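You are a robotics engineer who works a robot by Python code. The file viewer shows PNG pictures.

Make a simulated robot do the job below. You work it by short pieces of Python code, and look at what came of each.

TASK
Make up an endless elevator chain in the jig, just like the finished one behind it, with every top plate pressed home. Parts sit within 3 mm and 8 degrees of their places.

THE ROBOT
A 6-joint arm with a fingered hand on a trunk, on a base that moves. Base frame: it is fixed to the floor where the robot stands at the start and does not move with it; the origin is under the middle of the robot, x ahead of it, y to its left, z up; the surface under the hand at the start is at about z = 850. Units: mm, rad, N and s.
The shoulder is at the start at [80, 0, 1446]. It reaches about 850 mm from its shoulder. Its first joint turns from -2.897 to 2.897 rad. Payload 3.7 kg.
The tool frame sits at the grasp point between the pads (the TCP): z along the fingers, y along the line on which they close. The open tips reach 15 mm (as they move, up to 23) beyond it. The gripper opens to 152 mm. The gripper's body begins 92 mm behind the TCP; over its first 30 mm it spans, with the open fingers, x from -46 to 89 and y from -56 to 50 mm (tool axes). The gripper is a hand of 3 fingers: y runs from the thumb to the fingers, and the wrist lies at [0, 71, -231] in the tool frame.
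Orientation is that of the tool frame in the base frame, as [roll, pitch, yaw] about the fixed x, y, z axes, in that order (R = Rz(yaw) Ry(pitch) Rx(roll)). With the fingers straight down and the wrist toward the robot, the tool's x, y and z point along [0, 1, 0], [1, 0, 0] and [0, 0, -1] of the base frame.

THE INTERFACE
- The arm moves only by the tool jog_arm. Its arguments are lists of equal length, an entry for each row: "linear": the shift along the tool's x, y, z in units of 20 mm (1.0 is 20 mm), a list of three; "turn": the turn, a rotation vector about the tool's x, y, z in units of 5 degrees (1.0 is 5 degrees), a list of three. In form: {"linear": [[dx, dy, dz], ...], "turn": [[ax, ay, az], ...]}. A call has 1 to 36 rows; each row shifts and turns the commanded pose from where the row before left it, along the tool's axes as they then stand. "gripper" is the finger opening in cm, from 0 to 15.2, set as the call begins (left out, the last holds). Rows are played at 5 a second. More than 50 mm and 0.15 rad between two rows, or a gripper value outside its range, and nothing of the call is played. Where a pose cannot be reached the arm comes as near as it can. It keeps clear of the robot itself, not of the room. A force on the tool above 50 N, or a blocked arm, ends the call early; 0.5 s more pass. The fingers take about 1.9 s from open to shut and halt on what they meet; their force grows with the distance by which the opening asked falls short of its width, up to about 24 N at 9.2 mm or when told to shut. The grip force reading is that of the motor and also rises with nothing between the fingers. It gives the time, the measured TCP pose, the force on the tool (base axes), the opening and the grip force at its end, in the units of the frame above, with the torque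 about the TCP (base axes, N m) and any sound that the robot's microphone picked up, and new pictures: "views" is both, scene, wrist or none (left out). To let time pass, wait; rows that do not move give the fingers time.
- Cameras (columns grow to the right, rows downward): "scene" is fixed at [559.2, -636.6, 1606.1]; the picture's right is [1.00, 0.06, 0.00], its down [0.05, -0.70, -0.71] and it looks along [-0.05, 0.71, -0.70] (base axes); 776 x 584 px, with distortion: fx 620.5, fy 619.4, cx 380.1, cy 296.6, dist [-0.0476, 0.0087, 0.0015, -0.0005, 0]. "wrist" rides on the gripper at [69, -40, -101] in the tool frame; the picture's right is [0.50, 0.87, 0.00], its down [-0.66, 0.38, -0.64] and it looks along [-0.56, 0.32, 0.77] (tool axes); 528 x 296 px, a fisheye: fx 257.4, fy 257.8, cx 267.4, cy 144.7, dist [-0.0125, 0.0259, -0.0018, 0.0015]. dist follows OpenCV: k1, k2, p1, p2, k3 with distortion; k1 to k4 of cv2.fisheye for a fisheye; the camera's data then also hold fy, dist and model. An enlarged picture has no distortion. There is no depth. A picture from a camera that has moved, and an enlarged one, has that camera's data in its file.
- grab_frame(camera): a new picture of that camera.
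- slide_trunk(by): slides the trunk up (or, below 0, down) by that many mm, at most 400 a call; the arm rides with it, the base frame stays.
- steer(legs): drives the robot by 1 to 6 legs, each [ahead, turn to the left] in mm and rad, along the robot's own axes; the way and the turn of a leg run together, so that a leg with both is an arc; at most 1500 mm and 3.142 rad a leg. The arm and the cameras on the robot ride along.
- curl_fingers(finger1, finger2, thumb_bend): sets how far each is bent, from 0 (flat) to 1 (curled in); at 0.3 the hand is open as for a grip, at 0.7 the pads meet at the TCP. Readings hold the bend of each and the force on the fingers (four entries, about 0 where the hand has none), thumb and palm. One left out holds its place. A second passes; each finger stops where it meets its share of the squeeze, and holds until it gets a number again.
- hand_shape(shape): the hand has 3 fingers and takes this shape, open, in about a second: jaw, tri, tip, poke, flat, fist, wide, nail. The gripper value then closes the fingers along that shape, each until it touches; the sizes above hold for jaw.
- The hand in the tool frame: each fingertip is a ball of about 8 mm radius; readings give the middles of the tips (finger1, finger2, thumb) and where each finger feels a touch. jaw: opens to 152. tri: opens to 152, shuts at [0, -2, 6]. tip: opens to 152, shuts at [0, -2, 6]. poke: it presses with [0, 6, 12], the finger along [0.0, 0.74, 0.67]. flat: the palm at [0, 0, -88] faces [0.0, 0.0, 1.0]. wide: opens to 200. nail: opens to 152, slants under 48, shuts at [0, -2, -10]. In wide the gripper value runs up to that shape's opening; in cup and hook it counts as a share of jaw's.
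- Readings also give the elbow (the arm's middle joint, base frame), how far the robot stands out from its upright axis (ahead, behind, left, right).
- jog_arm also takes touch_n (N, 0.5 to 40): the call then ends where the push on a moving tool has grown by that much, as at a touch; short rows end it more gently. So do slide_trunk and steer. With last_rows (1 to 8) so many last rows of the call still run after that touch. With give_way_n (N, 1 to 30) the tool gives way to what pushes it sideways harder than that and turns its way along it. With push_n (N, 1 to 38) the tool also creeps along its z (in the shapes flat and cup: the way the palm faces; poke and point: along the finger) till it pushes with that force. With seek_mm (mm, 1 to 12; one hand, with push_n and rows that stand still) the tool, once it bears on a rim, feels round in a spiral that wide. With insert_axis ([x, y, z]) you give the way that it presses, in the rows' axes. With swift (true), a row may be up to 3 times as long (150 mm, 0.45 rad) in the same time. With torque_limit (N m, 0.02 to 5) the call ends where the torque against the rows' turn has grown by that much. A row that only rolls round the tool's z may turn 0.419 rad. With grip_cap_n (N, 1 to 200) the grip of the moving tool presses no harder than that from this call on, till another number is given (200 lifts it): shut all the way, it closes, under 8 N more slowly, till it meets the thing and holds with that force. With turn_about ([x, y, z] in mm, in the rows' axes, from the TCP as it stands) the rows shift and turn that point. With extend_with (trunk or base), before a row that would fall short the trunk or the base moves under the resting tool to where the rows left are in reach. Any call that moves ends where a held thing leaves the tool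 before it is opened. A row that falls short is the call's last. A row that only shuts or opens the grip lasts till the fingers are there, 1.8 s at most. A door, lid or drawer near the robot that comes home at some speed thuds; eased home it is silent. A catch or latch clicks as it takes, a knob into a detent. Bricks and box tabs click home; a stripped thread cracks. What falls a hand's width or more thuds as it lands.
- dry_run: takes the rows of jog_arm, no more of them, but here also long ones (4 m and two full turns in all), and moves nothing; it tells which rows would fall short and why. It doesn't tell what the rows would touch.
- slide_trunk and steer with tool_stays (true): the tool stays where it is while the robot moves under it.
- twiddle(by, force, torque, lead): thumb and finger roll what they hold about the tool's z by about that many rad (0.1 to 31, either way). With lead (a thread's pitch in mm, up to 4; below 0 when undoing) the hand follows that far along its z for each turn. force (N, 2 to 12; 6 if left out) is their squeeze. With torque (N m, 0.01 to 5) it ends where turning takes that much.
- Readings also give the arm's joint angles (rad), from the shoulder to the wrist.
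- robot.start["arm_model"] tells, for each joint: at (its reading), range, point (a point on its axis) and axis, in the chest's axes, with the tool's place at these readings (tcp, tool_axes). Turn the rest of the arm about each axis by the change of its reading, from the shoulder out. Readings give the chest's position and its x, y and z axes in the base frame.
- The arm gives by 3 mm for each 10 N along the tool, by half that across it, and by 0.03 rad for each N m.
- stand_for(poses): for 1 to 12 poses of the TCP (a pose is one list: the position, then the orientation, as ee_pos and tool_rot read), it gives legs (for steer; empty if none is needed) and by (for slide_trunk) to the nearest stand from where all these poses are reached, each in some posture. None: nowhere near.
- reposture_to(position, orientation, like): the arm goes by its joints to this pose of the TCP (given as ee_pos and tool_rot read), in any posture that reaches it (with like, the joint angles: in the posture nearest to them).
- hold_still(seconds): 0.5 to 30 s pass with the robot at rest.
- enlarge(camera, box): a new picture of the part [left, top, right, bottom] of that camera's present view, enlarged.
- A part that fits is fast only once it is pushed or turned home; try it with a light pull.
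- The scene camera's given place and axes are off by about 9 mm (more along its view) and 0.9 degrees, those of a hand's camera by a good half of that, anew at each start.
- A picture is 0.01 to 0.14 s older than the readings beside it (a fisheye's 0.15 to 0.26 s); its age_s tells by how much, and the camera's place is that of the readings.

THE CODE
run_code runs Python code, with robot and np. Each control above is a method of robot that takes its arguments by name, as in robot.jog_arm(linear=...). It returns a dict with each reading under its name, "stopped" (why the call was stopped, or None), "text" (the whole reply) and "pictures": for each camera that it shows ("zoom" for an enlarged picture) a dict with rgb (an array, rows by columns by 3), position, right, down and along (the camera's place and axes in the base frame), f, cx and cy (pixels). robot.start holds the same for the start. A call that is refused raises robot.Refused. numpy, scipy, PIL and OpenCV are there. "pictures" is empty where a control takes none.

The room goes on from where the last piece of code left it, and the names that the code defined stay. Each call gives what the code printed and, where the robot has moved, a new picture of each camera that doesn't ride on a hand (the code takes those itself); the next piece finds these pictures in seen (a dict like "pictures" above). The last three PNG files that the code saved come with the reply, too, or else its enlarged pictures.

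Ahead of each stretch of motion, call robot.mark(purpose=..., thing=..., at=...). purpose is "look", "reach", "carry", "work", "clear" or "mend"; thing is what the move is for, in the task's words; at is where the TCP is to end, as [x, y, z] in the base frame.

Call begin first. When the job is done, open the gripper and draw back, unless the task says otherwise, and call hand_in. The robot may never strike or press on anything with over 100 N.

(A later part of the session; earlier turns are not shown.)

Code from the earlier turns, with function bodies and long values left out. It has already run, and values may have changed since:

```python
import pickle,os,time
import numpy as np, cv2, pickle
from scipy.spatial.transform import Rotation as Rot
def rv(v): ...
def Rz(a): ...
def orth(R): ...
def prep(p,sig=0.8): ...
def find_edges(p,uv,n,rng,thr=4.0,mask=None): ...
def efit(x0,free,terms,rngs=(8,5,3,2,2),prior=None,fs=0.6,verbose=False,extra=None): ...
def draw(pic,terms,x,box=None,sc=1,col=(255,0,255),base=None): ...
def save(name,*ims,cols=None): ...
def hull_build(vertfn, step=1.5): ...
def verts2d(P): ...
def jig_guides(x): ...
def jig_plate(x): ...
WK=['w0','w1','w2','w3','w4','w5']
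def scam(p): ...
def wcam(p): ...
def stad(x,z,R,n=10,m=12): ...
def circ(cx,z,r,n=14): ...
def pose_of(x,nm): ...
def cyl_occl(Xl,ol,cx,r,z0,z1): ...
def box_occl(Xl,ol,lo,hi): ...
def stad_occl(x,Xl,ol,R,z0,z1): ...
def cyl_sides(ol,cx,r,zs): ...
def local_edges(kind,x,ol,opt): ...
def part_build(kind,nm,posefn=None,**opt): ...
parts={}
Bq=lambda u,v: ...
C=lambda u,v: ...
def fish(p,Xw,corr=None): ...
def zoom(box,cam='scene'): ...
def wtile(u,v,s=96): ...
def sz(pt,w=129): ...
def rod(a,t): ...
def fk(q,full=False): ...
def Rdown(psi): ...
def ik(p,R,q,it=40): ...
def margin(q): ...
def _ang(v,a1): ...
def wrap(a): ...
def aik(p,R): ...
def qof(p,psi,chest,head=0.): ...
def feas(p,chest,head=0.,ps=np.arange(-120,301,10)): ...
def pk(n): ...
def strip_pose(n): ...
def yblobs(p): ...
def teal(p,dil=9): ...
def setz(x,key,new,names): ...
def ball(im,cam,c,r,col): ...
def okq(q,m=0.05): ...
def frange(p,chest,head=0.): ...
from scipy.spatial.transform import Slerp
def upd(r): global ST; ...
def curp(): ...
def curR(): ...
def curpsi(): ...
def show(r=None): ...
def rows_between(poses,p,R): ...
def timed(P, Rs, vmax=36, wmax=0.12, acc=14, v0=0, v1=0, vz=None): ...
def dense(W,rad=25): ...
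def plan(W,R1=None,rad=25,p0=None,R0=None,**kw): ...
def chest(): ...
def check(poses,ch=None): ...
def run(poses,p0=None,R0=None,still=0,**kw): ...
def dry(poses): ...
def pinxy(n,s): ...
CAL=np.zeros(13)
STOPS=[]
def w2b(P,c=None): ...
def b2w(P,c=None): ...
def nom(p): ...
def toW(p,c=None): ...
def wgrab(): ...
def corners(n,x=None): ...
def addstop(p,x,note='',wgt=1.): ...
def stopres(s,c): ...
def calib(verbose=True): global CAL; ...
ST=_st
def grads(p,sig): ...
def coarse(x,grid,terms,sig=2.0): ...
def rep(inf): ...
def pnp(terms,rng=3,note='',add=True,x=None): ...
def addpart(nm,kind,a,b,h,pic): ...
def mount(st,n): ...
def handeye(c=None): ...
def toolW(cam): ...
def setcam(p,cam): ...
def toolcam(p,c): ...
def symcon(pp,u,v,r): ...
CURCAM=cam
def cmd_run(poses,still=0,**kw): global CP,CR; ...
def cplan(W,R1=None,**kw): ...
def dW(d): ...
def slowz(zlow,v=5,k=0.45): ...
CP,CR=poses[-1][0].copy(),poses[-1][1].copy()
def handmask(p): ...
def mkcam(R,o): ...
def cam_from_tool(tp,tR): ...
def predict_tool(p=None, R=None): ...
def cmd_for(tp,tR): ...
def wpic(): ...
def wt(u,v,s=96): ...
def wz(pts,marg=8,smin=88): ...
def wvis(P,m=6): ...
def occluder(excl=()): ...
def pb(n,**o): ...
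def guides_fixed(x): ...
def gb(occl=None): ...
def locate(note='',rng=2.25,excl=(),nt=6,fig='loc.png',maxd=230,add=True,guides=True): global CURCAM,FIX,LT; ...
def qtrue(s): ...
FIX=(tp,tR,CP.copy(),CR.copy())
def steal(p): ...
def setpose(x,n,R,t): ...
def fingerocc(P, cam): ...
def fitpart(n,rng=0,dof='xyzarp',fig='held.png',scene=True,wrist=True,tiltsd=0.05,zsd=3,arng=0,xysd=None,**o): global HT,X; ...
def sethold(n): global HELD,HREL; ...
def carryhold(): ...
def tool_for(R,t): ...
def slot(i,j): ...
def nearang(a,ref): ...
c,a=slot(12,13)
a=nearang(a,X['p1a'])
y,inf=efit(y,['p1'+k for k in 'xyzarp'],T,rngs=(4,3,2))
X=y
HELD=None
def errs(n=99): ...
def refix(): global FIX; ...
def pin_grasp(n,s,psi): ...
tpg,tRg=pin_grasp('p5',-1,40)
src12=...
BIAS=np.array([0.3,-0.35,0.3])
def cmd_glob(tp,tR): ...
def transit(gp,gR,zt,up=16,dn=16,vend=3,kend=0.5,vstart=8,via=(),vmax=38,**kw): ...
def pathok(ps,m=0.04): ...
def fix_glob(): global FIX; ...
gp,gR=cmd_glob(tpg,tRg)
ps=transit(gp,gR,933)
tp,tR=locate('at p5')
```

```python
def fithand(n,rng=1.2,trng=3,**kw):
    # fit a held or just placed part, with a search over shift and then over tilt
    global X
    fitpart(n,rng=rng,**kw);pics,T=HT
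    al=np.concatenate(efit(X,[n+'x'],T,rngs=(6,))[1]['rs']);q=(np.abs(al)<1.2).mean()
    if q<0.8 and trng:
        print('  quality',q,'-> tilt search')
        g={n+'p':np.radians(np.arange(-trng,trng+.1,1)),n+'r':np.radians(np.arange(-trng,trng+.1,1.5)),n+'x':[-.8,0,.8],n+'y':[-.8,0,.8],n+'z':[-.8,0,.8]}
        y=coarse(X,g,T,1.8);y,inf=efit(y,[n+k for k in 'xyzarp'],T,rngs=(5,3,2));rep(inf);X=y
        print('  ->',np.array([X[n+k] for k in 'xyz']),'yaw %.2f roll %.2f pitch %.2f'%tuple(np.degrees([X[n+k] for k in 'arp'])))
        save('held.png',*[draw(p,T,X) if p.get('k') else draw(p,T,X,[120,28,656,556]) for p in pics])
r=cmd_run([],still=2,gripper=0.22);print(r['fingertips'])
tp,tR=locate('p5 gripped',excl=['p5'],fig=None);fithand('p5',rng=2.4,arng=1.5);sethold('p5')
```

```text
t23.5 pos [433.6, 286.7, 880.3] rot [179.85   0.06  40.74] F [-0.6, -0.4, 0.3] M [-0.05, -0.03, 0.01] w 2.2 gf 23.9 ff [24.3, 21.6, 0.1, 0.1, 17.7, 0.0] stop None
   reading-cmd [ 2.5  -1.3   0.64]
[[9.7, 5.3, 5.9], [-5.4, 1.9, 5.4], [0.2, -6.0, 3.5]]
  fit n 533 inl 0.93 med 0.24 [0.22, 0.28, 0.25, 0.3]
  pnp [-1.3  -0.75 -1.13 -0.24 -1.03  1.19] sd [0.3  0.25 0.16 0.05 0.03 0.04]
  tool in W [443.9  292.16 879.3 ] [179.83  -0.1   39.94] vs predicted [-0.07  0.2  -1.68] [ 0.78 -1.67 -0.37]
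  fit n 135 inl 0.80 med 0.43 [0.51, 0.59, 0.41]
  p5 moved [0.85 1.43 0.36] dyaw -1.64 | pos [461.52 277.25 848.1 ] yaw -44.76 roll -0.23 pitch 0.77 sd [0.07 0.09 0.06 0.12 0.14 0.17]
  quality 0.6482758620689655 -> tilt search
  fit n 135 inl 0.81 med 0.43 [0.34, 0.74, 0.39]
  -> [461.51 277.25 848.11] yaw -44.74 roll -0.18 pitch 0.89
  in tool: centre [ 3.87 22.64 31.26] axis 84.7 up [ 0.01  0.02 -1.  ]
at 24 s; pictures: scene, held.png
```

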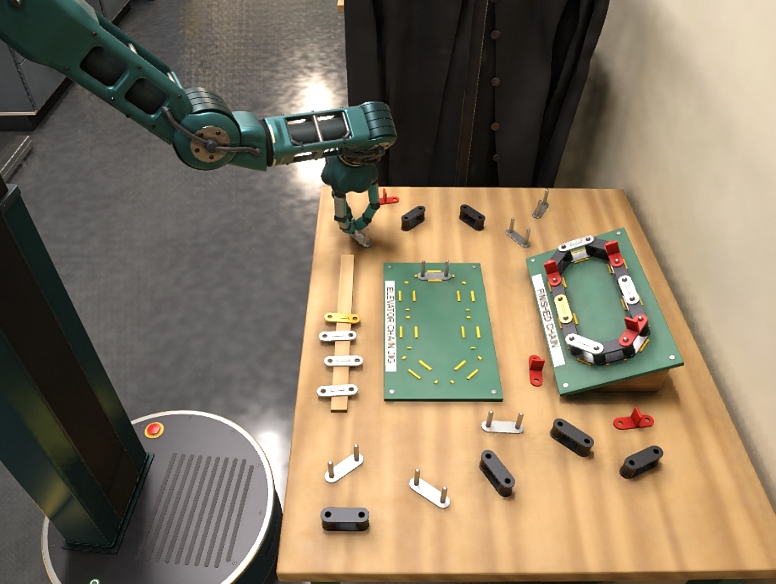

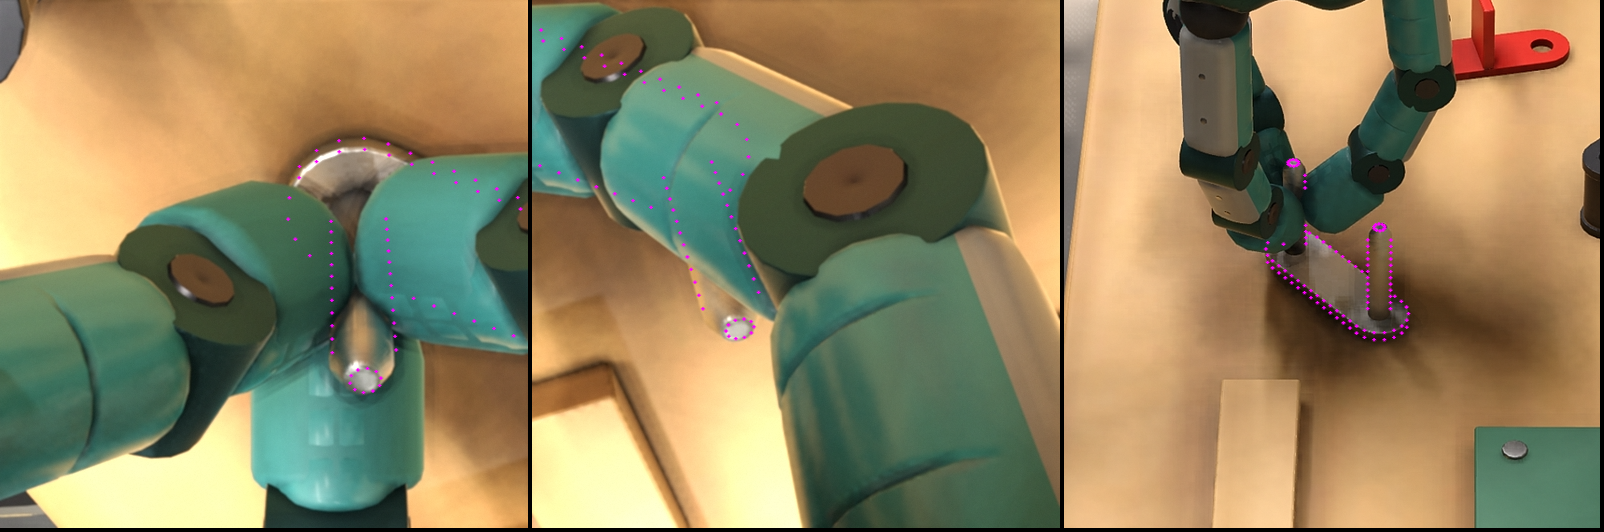

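```python
def hover(n,ij,h,zt,ref=None,**kw):
    global TG
    c,a=slot(*ij);a=nearang(a,X[n+'a'] if ref is None else np.radians(ref));TG=(c,a)
    tpg,tRg=tool_for(Rz(a),np.r_[c,X['jz']+h]);gp,gR=cmd_glob(tpg,tRg);print(' goal',gp,np.degrees(Rot.from_matrix(gR).as_euler('xyz')))
    ps=transit(gp,gR,zt,**kw);pathok(ps);return ps
def err(n):
    c,a=TG;e=np.array([X[n+'x'],X[n+'y']])-c;u=np.array([np.cos(a),np.sin(a)])
    print('  err along %.2f across %.2f yaw %.2f height %.2f roll %.2f pitch %.2f'%(e@u,e@[-u[1],u[0]],np.degrees(X[n+'a']-a),X[n+'z']-X['jz'],np.degrees(X[n+'r']),np.degrees(X[n+'p'])))
ps=hover('p5',(0,1),7,910,up=14,dn=10,vend=4,ref=-86)
robot.mark(purpose='carry',thing='pin link',at=(ps[-1][0]-[0,0,7]).tolist())
r=cmd_run(ps,still=2);fix_glob()
tp,tR=locate('hover K0',fig=None);carryhold();fithand('p5',rng=1.8);sethold('p5');err('p5')
```

```text
goal [541.54 142.98 892.74] [178.91  -0.36  -0.52]
 path: rows 12 margins [2.33 1.62 0.94 2.17 0.3  1.28] elbow x 253 maxdq 0.08
t26.8 pos [542.8, 142.4, 891.6] rot [178.82  -0.69  -0.69] F [-0.4, -0.2, 0.1] M [0.02, -0.01, 0.0] w 2.8 gf 23.8 ff [24.9, 21.9, 0.1, 0.0, 16.7, 0.0] stop None
   reading-cmd [ 1.26 -0.58 -1.14]
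  fit n 625 inl 0.76 med 0.42 [0.4, 0.5, 0.9, 0.29, 0.98, 0.69, 0.6, 0.72, 0.64]
  pnp [ 4.35  2.31  0.98  0.78 -0.27  0.65] sd [0.39 0.35 0.27 0.06 0.08 0.06]
  tool in W [552.87 143.   893.51] [178.96  -0.08  -1.46] vs predicted [-0.37 -0.74 -0.3 ] [ 0.02  4.95 -0.83]
  fit n 113 inl 0.71 med 0.49 [0.46, 0.65, 0.42]
  p5 moved [ 0.78 -1.05  0.08] dyaw 0.96 | pos [556.97 118.65 862.76] yaw -85.18 roll -0.88 pitch 0.34 sd [0.06 0.12 0.13 0.13 0.2  0.18]
  quality 0.49640287769784175 -> tilt search
  fit n 129 inl 0.64 med 0.63 [0.84, 0.58, 0.57]
  -> [557.02 117.74 861.68] yaw -85.04 roll -0.44 pitch 0.29
  in tool: centre [ 4.74 24.57 32.29] axis 83.6 up [ 0.01  0.02 -1.  ]
  err along 2.72 across 0.10 yaw 1.06 height 5.68 roll -0.44 pitch 0.29
at 27 s; pictures: scene, held.png
```

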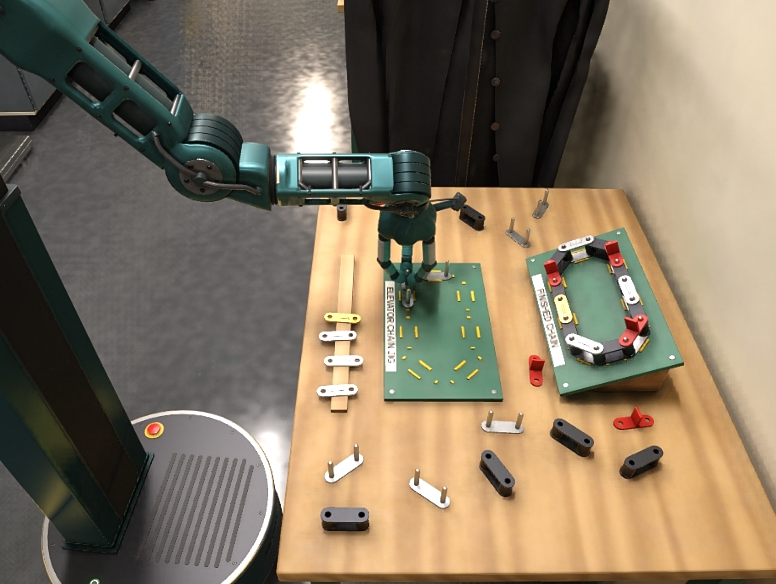

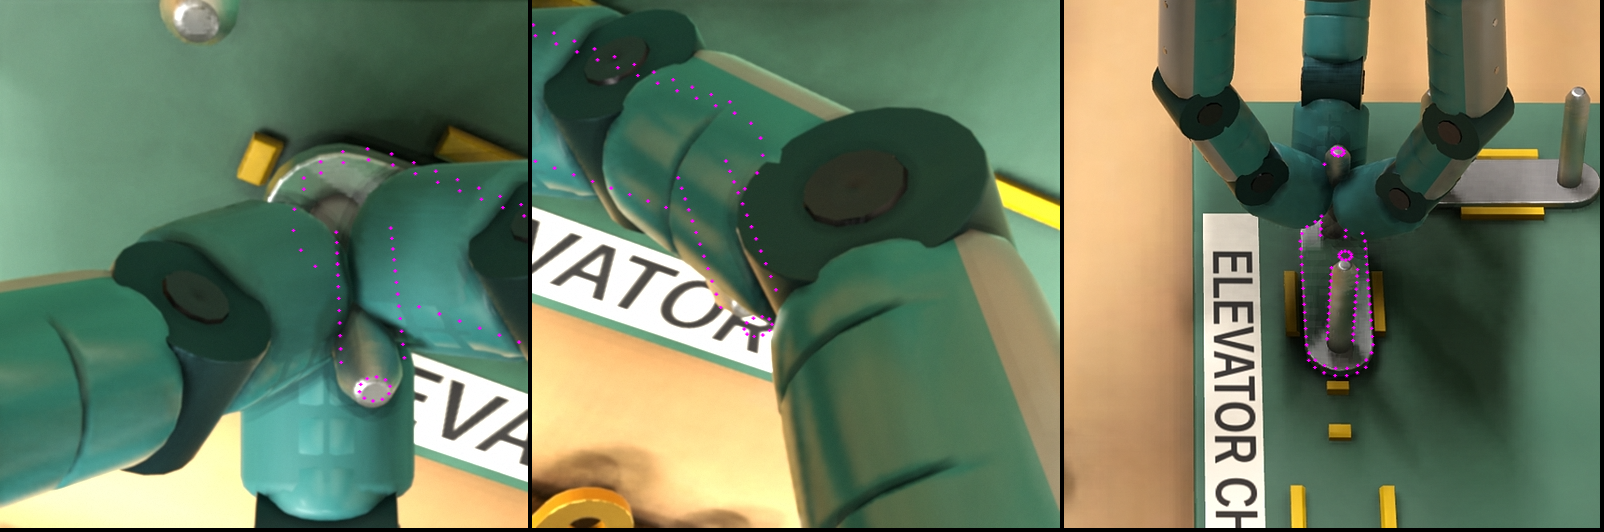

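```python
src13=r'''
def score_poses(n,T,Rs,ts,sig):
    R0,t0=pose_of(X,n);S=np.zeros(len(Rs))
    for p,cf,b in T:
        cam=cf(X);A1,A2=b(X,cam)(X)
        if len(A1)==0: continue
        uv0=cam.proj(A1);tg=cam.proj(A2)-uv0;tg/=np.linalg.norm(tg,axis=1)[:,None]+1e-12
        L=(A1-t0)@R0;gx,gy=grads(p,sig);H,W=gx.shape[:2]
        c=(np.einsum('kij,nj->kni',Rs,L)+(ts-cam.o)[:,None])@cam.R.T
        u=np.clip(np.round(cam.f*c[...,0]/c[...,2]+cam.cx).astype(int),0,W-1);v=np.clip(np.round(cam.f*c[...,1]/c[...,2]+cam.cy).astype(int),0,H-1)
        ok=(u>1)&(u<W-2)&(v>1)&(v<H-2)
        if p.get('mask') is not None: ok&=~p['mask'][v,u]
        g=np.linalg.norm(-gx[v,u]*tg[None,:,1:2]+gy[v,u]*tg[None,:,:1],axis=2)
        S+=(np.sqrt(np.minimum(g,15))*ok).sum(1)
    return S
def search(n,T,pivot,sd_t=(1,1,0.7),sd_r=(2,3,2),N=6000):
    rng=np.random.default_rng(1);R0,t0=pose_of(X,n);pivot=np.array(pivot,float)
    sd=np.r_[sd_t,np.radians(sd_r)];V=rng.normal(size=(N,6))*sd;V[0]=0
    def mk(V):
        Rs=R0@Rot.from_rotvec(V[:,3:]).as_matrix();return Rs,t0+R0@pivot+V[:,:3]@R0.T-Rs@pivot
    for it,(sig,sc) in enumerate([(3.5,.35),(2.5,.2),(1.8,.1),(1.3,.05),(1.3,0)]):
        S=score_poses(n,T,*mk(V),sig)-0.7*((V/sd)**2).sum(1);o=np.argsort(-S)[:[120,80,40,15,1][it]]
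        if sc: V=np.r_[V[o],V[o][rng.integers(len(o),size=N//2)]+rng.normal(size=(N//2,6))*sd*sc]
    Rs,ts=mk(V[o]);y=dict(X);setpose(y,n,Rs[0],ts[0]);return y
def part_terms(n,scene=True,wrist=True,**o):
    T=[];pics=[];oc=occluder([n])
    if wrist:
        c=corners(n);uv=fish(wpic(),c);ext=(np.minimum(uv.max(0),[528,296])-np.maximum(uv.min(0),0)).max()
        for p in ([wz(c,marg=10)] if ext<105 else [wz(c[:4],marg=22),wz(c[4:],marg=22)]):
            T.append((p,wcam(p),pb(n,**o)));pics.append(p)
    if scene:
        s=sz(pose_of(X,n)[1]+[0,0,10]);s['mask']=steal(s);pics.append(s)
        T.append((s,scam(s),pb(n,**{**o,'occl':(lambda P,c:oc(P,c)|fingerocc(P,c)) if wrist else oc})))
    return pics,T
def fithand(n,reuse=False,sd_t=(1,1,.7),sd_r=(2,3,2),pivot=None,fig='held.png',**o):
    global X,HT
    for k in 'rp': X.setdefault(n+k,0.)
    X.setdefault(n+'z',X['tz'])
    if not reuse: HT=part_terms(n,**o)
    pics,T=HT
    if pivot is None:
        R,t=pose_of(X,n);tp,tR=FIX[:2];pivot=R.T@(tp+tR@[0,0,6]-t)
    y=search(n,T,pivot,sd_t,sd_r)
    y,inf=efit(y,[n+k for k in 'xyzarp'],T,rngs=(3,2,2),prior={n+'r':(y[n+'r'],0.02),n+'p':(y[n+'p'],0.02),n+'z':(y[n+'z'],0.7)});rep(inf)
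    print('  %s moved'%n,np.array([y[n+k]-X[n+k] for k in 'xyz']),'dyaw %.2f'%np.degrees(y[n+'a']-X[n+'a']),'| pos',np.array([y[n+k] for k in 'xyz']),'yaw %.2f roll %.2f pitch %.2f'%tuple(np.degrees([y[n+k] for k in 'arp'])),'sd',np.array([inf['sd'][n+k]*(57.3 if k in 'arp' else 1) for k in 'xyzarp']))
    X=y
    if fig: save(fig,*[draw(p,T,X) if p.get('k') else draw(p,T,X,[212,116,564,468],1.5) for p in pics])
'''
open('held2.py','w').write(src13);exec(src13)
t=time.time();fithand('p5',reuse=True,sd_r=(2,4,2));print(time.time()-t);sethold('p5');err('p5')
```

```text
fit n 131 inl 0.63 med 0.65 [0.82, 0.9, 0.53]
  p5 moved [-0.01  0.14 -0.08] dyaw 0.04 | pos [557.   117.87 861.6 ] yaw -84.99 roll -0.39 pitch 0.41 sd [0.08 0.19 0.12 0.17 0.22 0.29]
3.2253916263580322
  in tool: centre [ 4.73 24.43 32.37] axis 83.5 up [ 0.01  0.02 -1.  ]
  err along 2.58 across 0.10 yaw 1.10 height 5.60 roll -0.39 pitch 0.41
at 27 s; pictures: held.png
```

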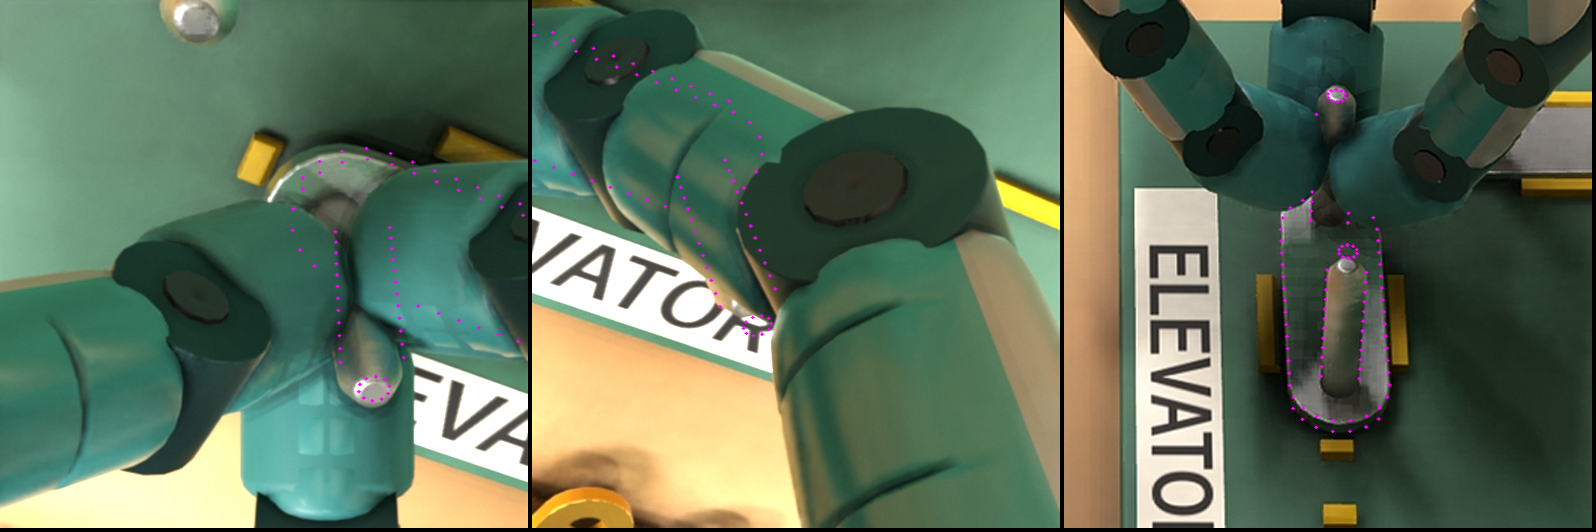

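```python
def tilt(n,dp,dr=0,pivot=(-21,0,27)):
    R,t=pose_of(X,n);R2=R@rv(np.radians([dr,dp,0]));setpose(X,n,R2,t+R@pivot-R2@np.array(pivot,float))
X['p5z']+=0.6;X['p5y']+=0.6
tilt('p5',5)
fithand('p5',reuse=True,sd_r=(1,1.2,1),sd_t=(.6,.6,.6));sethold('p5');err('p5');print(ST['fingertips'])
```

```text
fit n 125 inl 0.70 med 0.50 [0.54, 1.0, 0.37]
  p5 moved [ 0.15  0.49 -0.  ] dyaw 0.12 | pos [556.93 121.4  860.49] yaw -84.89 roll 0.00 pitch 6.07 sd [0.06 0.14 0.08 0.13 0.16 0.2 ]
  in tool: centre [ 4.56 20.89 33.42] axis 83.4 up [ 0.01  0.12 -0.99]
  err along -0.94 across 0.26 yaw 1.20 height 4.49 roll 0.00 pitch 6.07
[[9.7, 5.3, 5.9], [-5.4, 1.9, 5.4], [0.2, -6.0, 3.5]]
at 27 s; pictures: held.png
```

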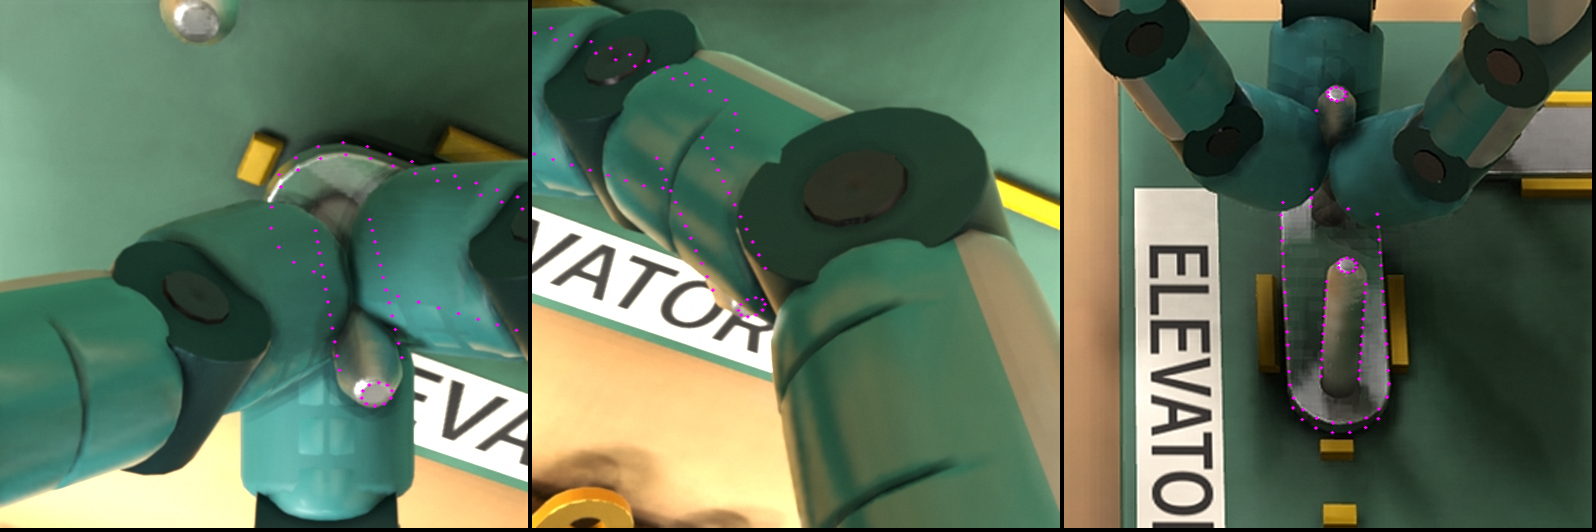

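```python
def occluder(excl=()):
    L=[(n,parts[n],*pose_of(X,n)) for n in parts if n not in excl]
    def f(P,cam):
        out=np.zeros(len(P),bool)
        for n,k,R,t in L:
            if np.linalg.norm(P[:,:2]-t[:2],axis=1).min()>130: continue
            Xl=(P-t)@R;ol=(cam.o-t)@R;m=1.8 if n==HELD else 0.4
            out|=stad_occl(X,Xl,ol,X['Rb']+m,0.3,X['bh'] if k=='blk' else 3)
            if k=='pin':
                for s in(-1,1): out|=cyl_occl(Xl,ol,s*X['P']/2,3.8+m,1,38)
            if k=='red': out|=box_occl(Xl,ol,(-2-m,-9.5-m,1),(2+m,9.5+m,27+m))
        return out
    return f
_locate=locate
def locate(*a,**k):
    if HELD:
        tp,tR=predict_tool();setpose(X,HELD,tR@HREL[0],tp+tR@HREL[1])
    k.setdefault('fig',None)
    out=_locate(*a,**k)
    if HELD: carryhold()
    return out
STOPS.pop();tp,tR=locate('hover K0',rng=0,fig='loc.png');fithand('p5',sd_r=(1,1.2,1),sd_t=(.6,.6,.6));sethold('p5');err('p5')
```

```text
fit n 654 inl 0.77 med 0.43 [0.2, 0.43, 0.29, 0.63, 1.15, 0.63, 0.3, 0.71, 0.34, 0.41]
  pnp [ 2.22 -3.03 -4.14 -0.46 -1.28  0.64] sd [0.47 0.36 0.28 0.06 0.08 0.07]
  tool in W [553.14 143.16 892.37] [178.65  -0.12  -1.52] vs predicted [ 0.27  0.16 -1.15] [-5.44 -0.47 -1.21]
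  fit n 117 inl 0.65 med 0.49 [0.8, 1.07, 0.39]
  p5 moved [-0.02 -1.15  1.03] dyaw -0.73 | pos [557.17 120.23 860.49] yaw -85.69 roll -0.38 pitch 3.65 sd [0.06 0.14 0.08 0.12 0.16 0.24]
  in tool: centre [ 4.57 22.06 32.42] axis 84.2 up [ 0.02  0.09 -1.  ]
  err along 0.24 across 0.42 yaw 0.40 height 4.49 roll -0.38 pitch 3.65
at 27 s; pictures: loc.png, held.png
```

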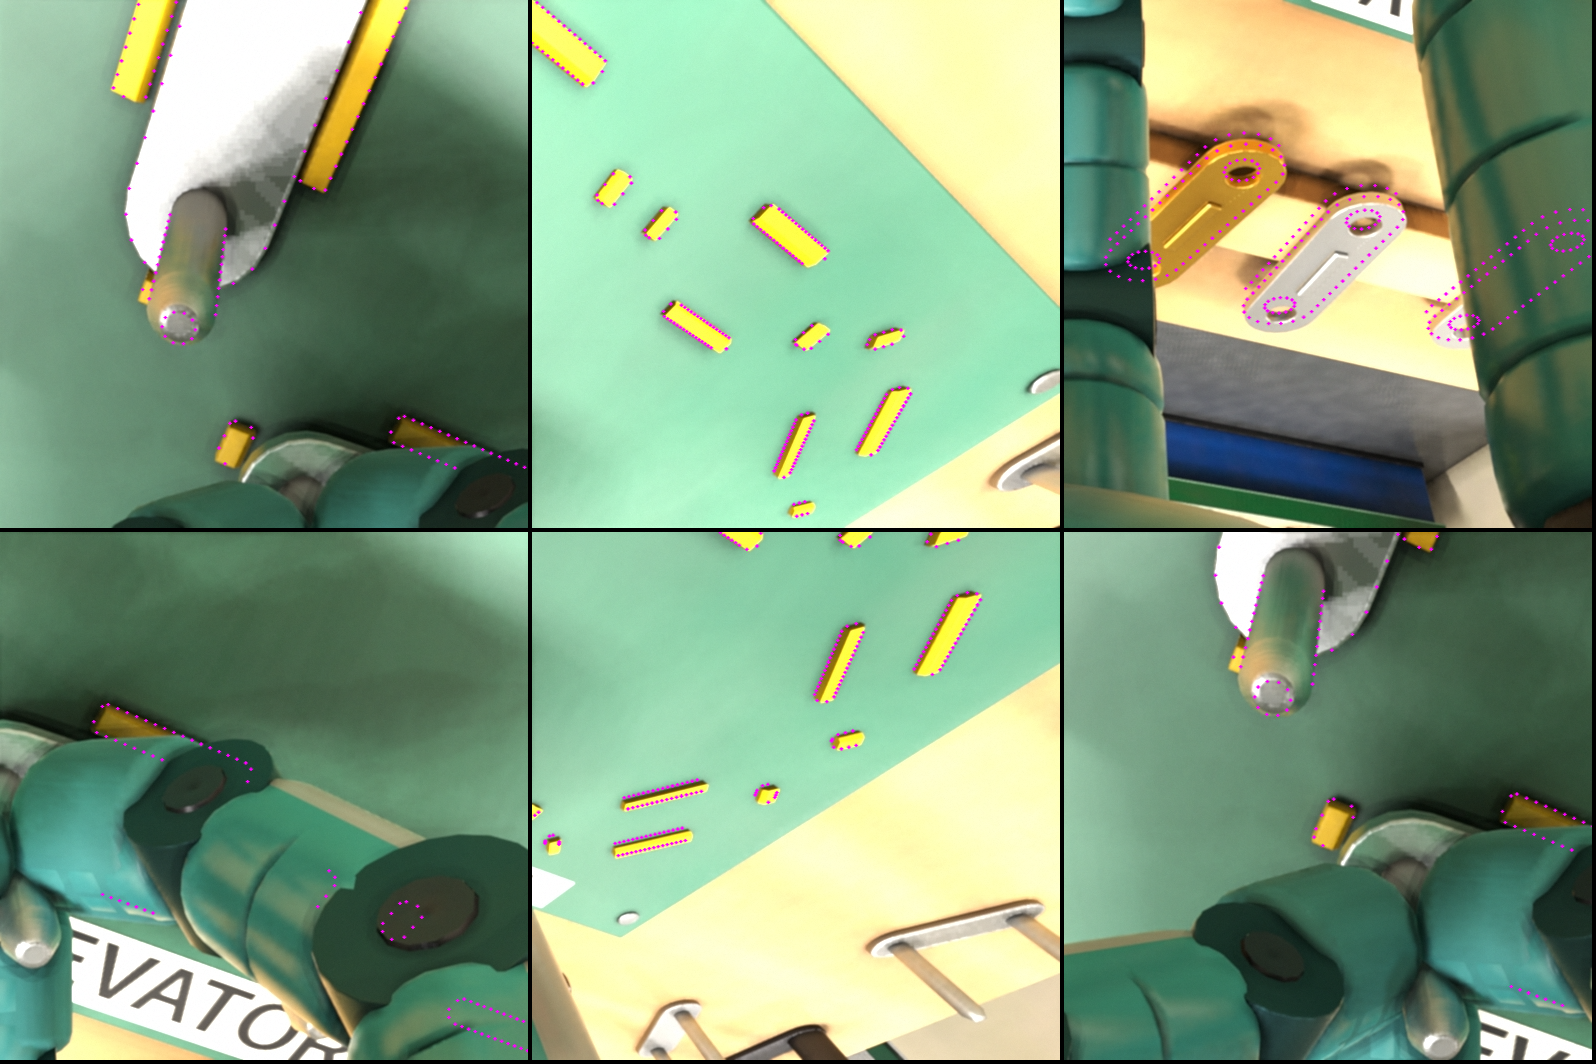

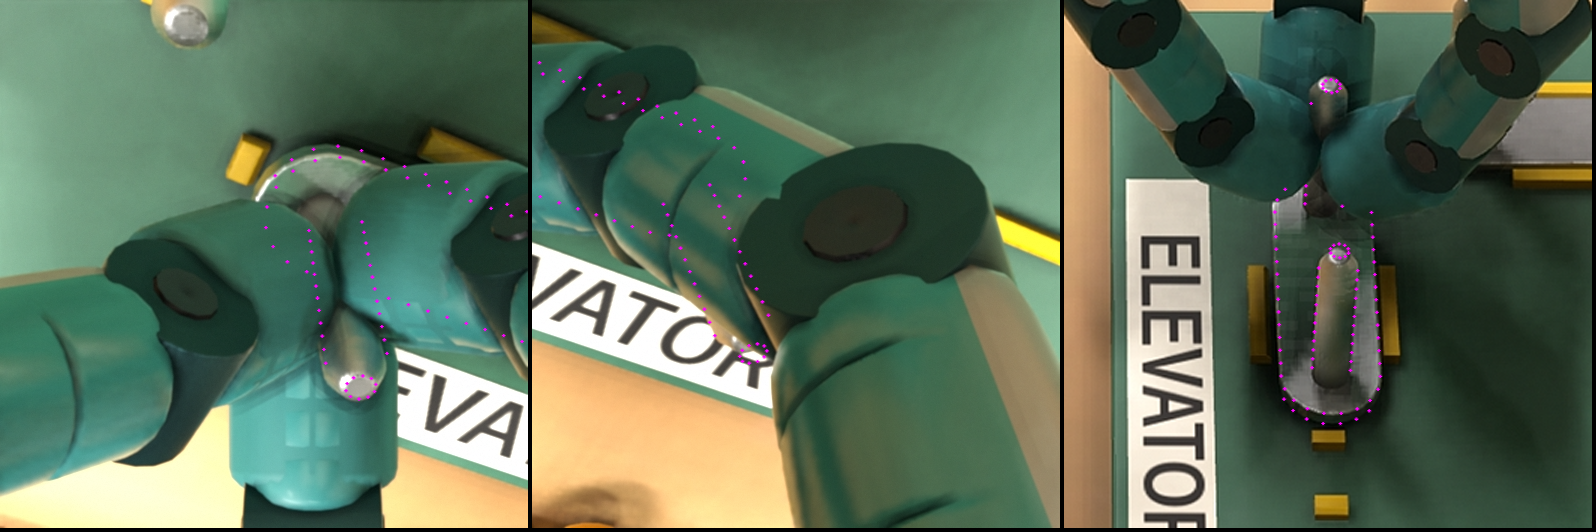

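```python
src14=r'''
def cam_search(T,sd_t=0.9,sd_r=4e-3,N=3000):
    x=dict(X);x.update({k:0. for k in WK});cam0=T[0][1](x);D=[]
    for p,cf,b in T:
        cam=cf(x);f=b(x,cam)
        if f is None: continue
        A1,A2=f(x)
        if len(A1)==0: continue
        uv=cam.proj(A1);ok=((uv>-10)&(uv<538)).all(1)&((A1-cam.o)@cam.R[2]>10)
        if not ok.any(): continue
        A1,A2,uv=A1[ok],A2[ok],uv[ok];tg=cam.proj(A2)-uv;tg/=np.linalg.norm(tg,axis=1)[:,None]+1e-12
        # thin out points that crowd in the picture
        _,i=np.unique((uv//7).astype(int),axis=0,return_index=True)
        D.append((p,cam,(A1[i]-cam.o)@cam.R.T,tg[i]))
    rng=np.random.default_rng(0);sd=np.r_[[sd_r]*3,[sd_t]*3];V=rng.normal(size=(N,6))*sd;V[0]=0;piv=np.array([0,10,135.])
    def sc(V,sig):
        Rs=Rot.from_rotvec(V[:,:3]).as_matrix().astype(np.float32);S=np.zeros(len(V))
        for p,cam,c0,tg in D:
            gx,gy=grads(p,sig);H,W=gx.shape[:2]
            c=np.einsum('kij,nj->kni',Rs,(c0-piv).astype(np.float32))+(piv+V[:,3:])[:,None].astype(np.float32)
            u=np.clip(np.round(cam.f*c[...,0]/c[...,2]+cam.cx).astype(int),0,W-1);v=np.clip(np.round(cam.f*c[...,1]/c[...,2]+cam.cy).astype(int),0,H-1)
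            ok=(u>1)&(u<W-2)&(v>1)&(v<H-2)&~p['mask'][v,u]
            g=np.linalg.norm(-gx[v,u]*tg[None,:,1:2]+gy[v,u]*tg[None,:,:1],axis=2)
            S+=(np.sqrt(np.minimum(g,20))*ok).sum(1)
        return S
    for it,(sig,s_) in enumerate([(4.,.3),(2.5,.15),(1.8,.07),(1.3,.03),(1.3,0)]):
        S=sc(V,sig)-1.5*((V/sd)**2).sum(1);o=np.argsort(-S)[:[80,50,30,10,1][it]]
        if s_: V=np.r_[V[o],V[o][rng.integers(len(o),size=N//3)]+rng.normal(size=(N//3,6))*sd*s_]
    v=V[o[0]];Rv=rv(v[:3]);dt=piv-Rv.T@(piv+v[3:])
    x.update(zip(WK,np.r_[v[:3]*1e3,dt]));return x
def pnp(terms,rng=3,note='',add=False):
    x=cam_search(terms,sd_t=max(0.9,rng/2.5),sd_r=4e-3 if rng<4 else 8e-3)
    pr={k:(x[k],5 if k in WK[:3] else 1.5) for k in WK}
    x,inf=efit(x,WK,terms,rngs=(3,2,2),prior=pr);rep(inf)
    return x
'''
open('loc2.py','w').write(src14);exec(src14)
STOPS.pop();fix_glob();t=time.time();tp,tR=locate('hover K0',fig='loc.png');print(time.time()-t);fithand('p5',sd_r=(1,2,1),sd_t=(.6,1,.8));sethold('p5');err('p5')
```

```text
fit n 743 inl 0.93 med 0.26 [0.31, 0.38, 0.2, 0.48, 0.38, 0.86, 0.22, 0.4, 0.48, 0.29]
  tool in W [552.59 143.02 891.64] [178.8   -0.79  -1.52] vs predicted [-0.64 -0.71 -2.18] [-3.09 -7.33 -1.96]
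12.266984462738037
  fit n 122 inl 0.72 med 0.52 [0.86, 0.67, 0.39]
  p5 moved [ 0.19 -0.08  0.77] dyaw 0.06 | pos [557.19 120.08 860.53] yaw -85.61 roll -0.24 pitch 3.40 sd [0.06 0.12 0.1  0.14 0.16 0.2 ]
  in tool: centre [ 4.78 22.15 31.65] axis 84.1 up [ 0.02  0.08 -1.  ]
  err along 0.39 across 0.44 yaw 0.49 height 4.53 roll -0.24 pitch 3.40
at 27 s; pictures: loc.png, held.png
```

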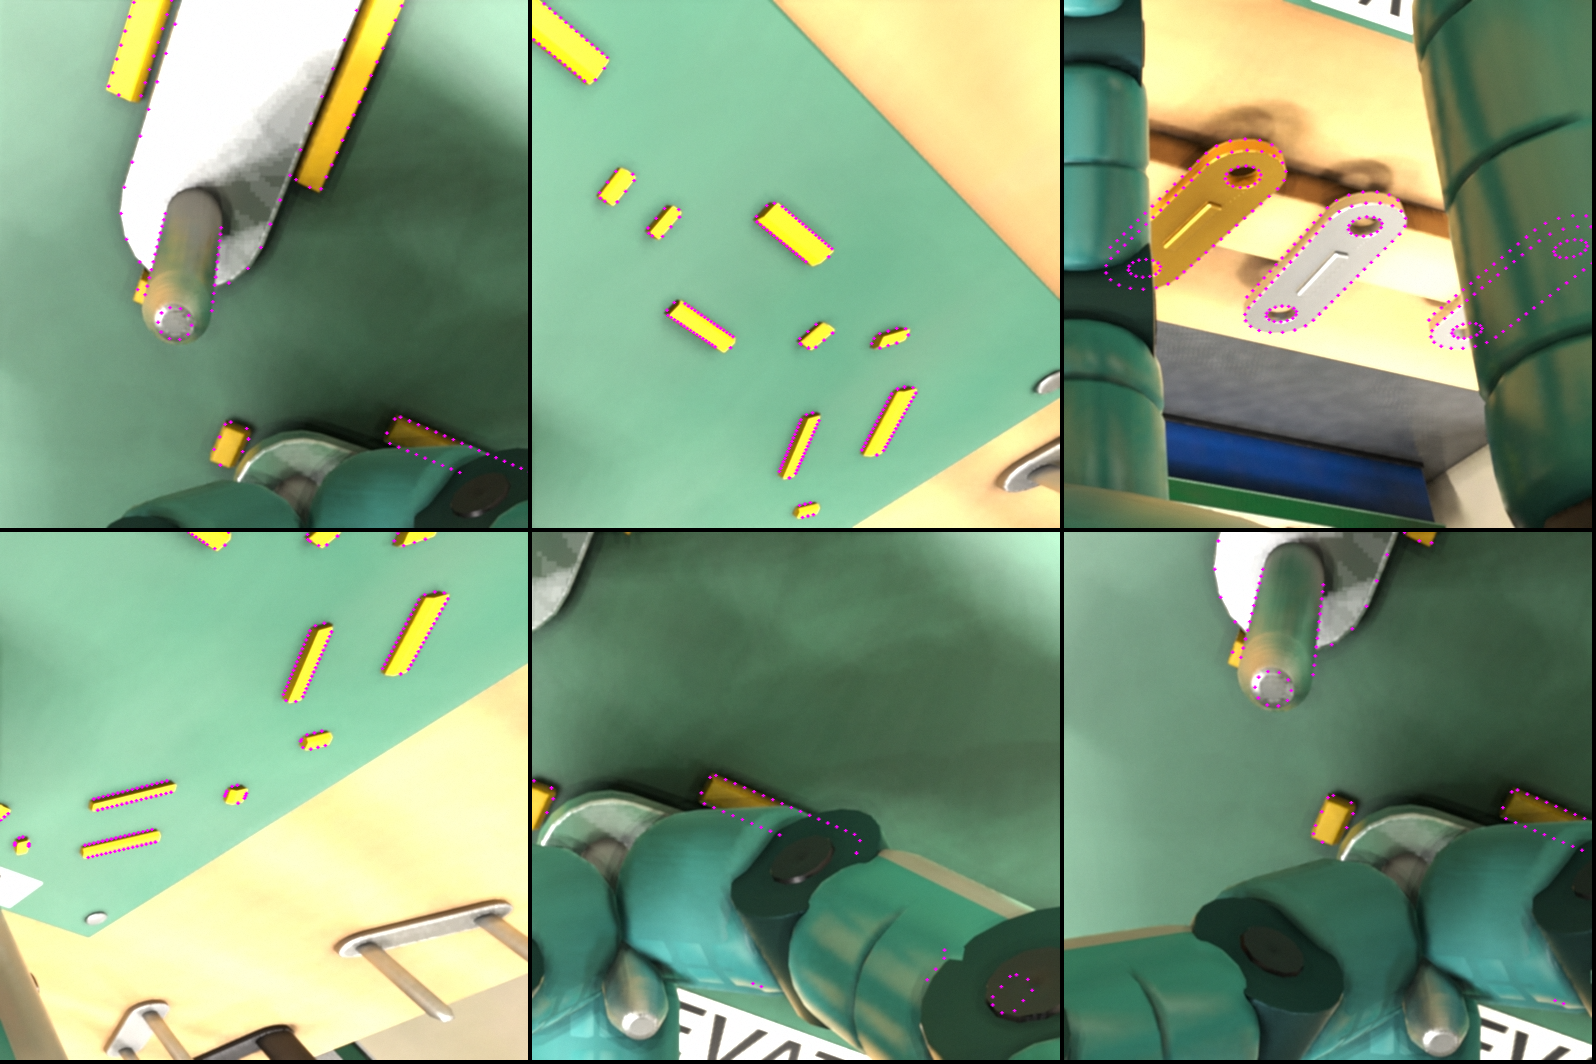

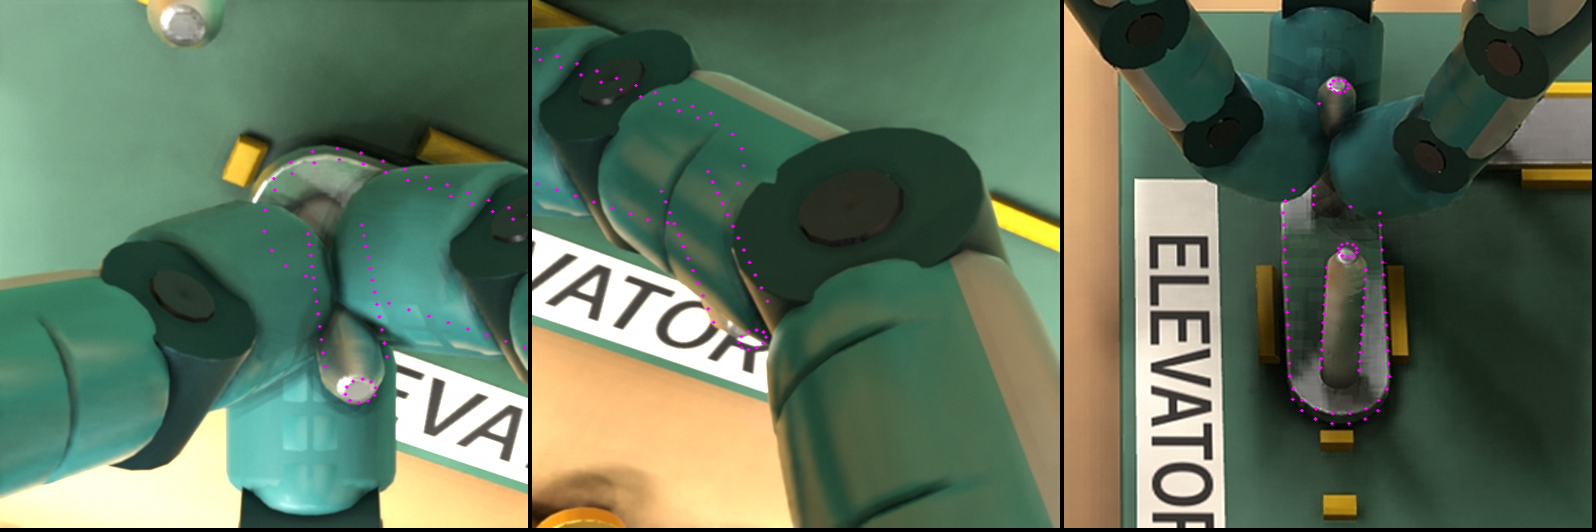

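```python
tilt('p5',1.2);X['p5y']+=0.35
pics,T=HT
for p in pics: p['mask0']=p['mask']
def steal(p,smin=120,dil=5):
    h=cv2.cvtColor(p['rgb'],cv2.COLOR_RGB2HSV);m=((h[...,0]>=82)&(h[...,0]<=102)&(h[...,1]>smin)).astype(np.uint8)
    m=cv2.morphologyEx(m,cv2.MORPH_OPEN,np.ones((5,5),np.uint8));return cv2.dilate(m,np.ones((dil,dil),np.uint8))>0
y,inf=efit(X,['p5'+k for k in 'xyzarp'],T,rngs=(3,2,2));rep(inf);X=y;sethold('p5');err('p5')
def mview(p): 
    im=p['rgb'].copy();im[p['mask']]=(im[p['mask']]*0.5+[100,0,0]).astype(np.uint8);return im
save('a.png',draw(pics[0],T,X,[220,120,420,430],3,base=mview(pics[0])),draw(pics[1],T,X,[130,220,290,380],3,base=mview(pics[1])),draw(pics[2],T,X,[330,150,450,420],3.4,base=mview(pics[2])))
```

```text
fit n 123 inl 0.76 med 0.43 [0.65, 0.89, 0.24]
  in tool: centre [ 4.71 20.54 32.22] axis 84.1 up [ 0.03  0.12 -0.99]
  err along -1.21 across 0.53 yaw 0.54 height 3.93 roll -0.09 pitch 5.63
at 27 s; pictures: a.png
```

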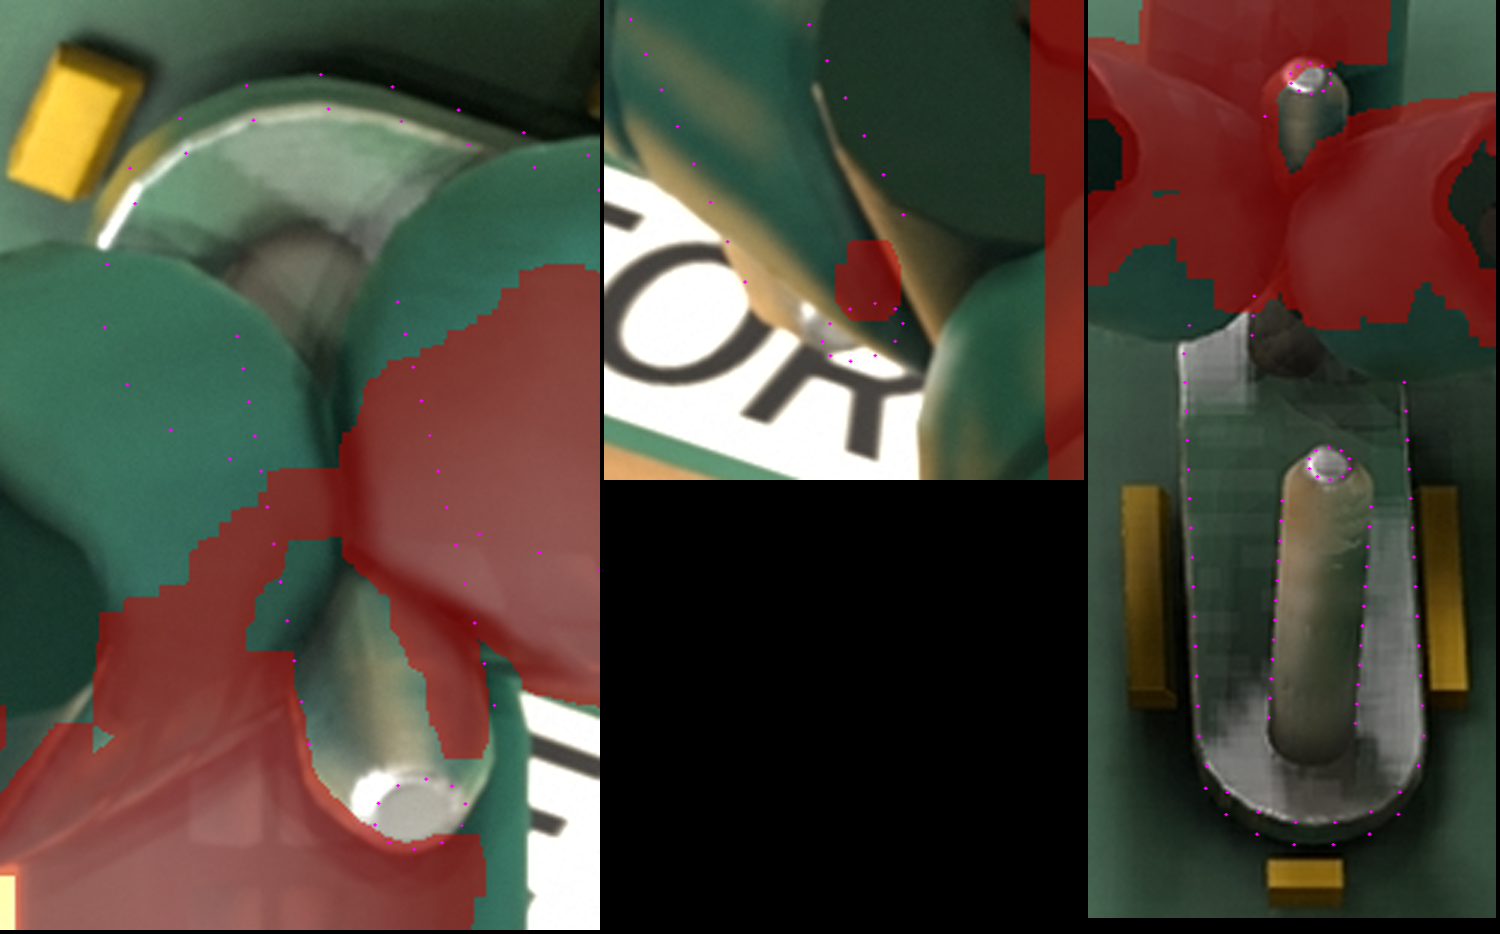

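```python
def settle_path(n,h,along=0.,across=0.,fr=(0.25,0.55,0.82,1.0),fxy=None,yaw=0.):
    c,a=TG;R0,t0=pose_of(X,n);u=np.array([np.cos(a),np.sin(a)]);R1=Rz(a+yaw);t1=np.r_[c+along*u+across*np.array([-u[1],u[0]]),X['jz']+h]
    sl=Slerp([0,1],Rot.from_matrix([R0,R1]));out=[]
    for i,f in enumerate(fr):
        g=f if fxy is None else fxy[i]
        out.append(cmd_for(*tool_for(sl(g).as_matrix(),t0+(t1-t0)*[g,g,f])))
    return out
ps=settle_path('p5',0.0,along=-0.2);print(check(ps))
r=cmd_run(ps,still=1)
tp,tR=locate('down K0');fithand('p5',sd_r=(1,1.5,1),sd_t=(.6,.6,.6));sethold('p5');err('p5')
```

```text
rows 4 margins [2.64 1.62 0.93 2.21 0.59 1.27] elbow x 283 maxdq 0.03
t28.3 pos [542.5, 144.2, 886.9] rot [173.32  -1.03  -1.03] F [-0.1, -0.5, 0.0] M [0.0, 0.02, -0.01] w 3.1 gf 24.5 ff [25.6, 22.6, 0.0, 0.0, 15.0, 0.0] stop None
   reading-cmd [ 1.5  -0.74  0.31]
  fit n 800 inl 0.94 med 0.24 [0.39, 0.52, 0.86, 0.18, 0.28, 0.27, 0.51, 0.21, 0.59, 0.36]
  tool in W [552.94 144.79 885.94] [173.17  -1.36  -1.9 ] vs predicted [ 0.86 -0.23  0.5 ] [-0.56  1.65  0.78]
  fit n 137 inl 0.70 med 0.58 [0.57, 0.83, 0.55]
  p5 moved [-0.37 -1.32  1.43] dyaw -0.72 | pos [557.17 119.08 857.94] yaw -86.77 roll -0.69 pitch -3.41 sd [0.07 0.11 0.11 0.16 0.18 0.22]
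  in tool: centre [ 4.42 22.03 30.95] axis 84.8 up [ 0.03  0.06 -1.  ]
  err along 1.39 across 0.35 yaw -0.68 height 1.94 roll -0.69 pitch -3.41
at 28 s; pictures: scene, held.png
```

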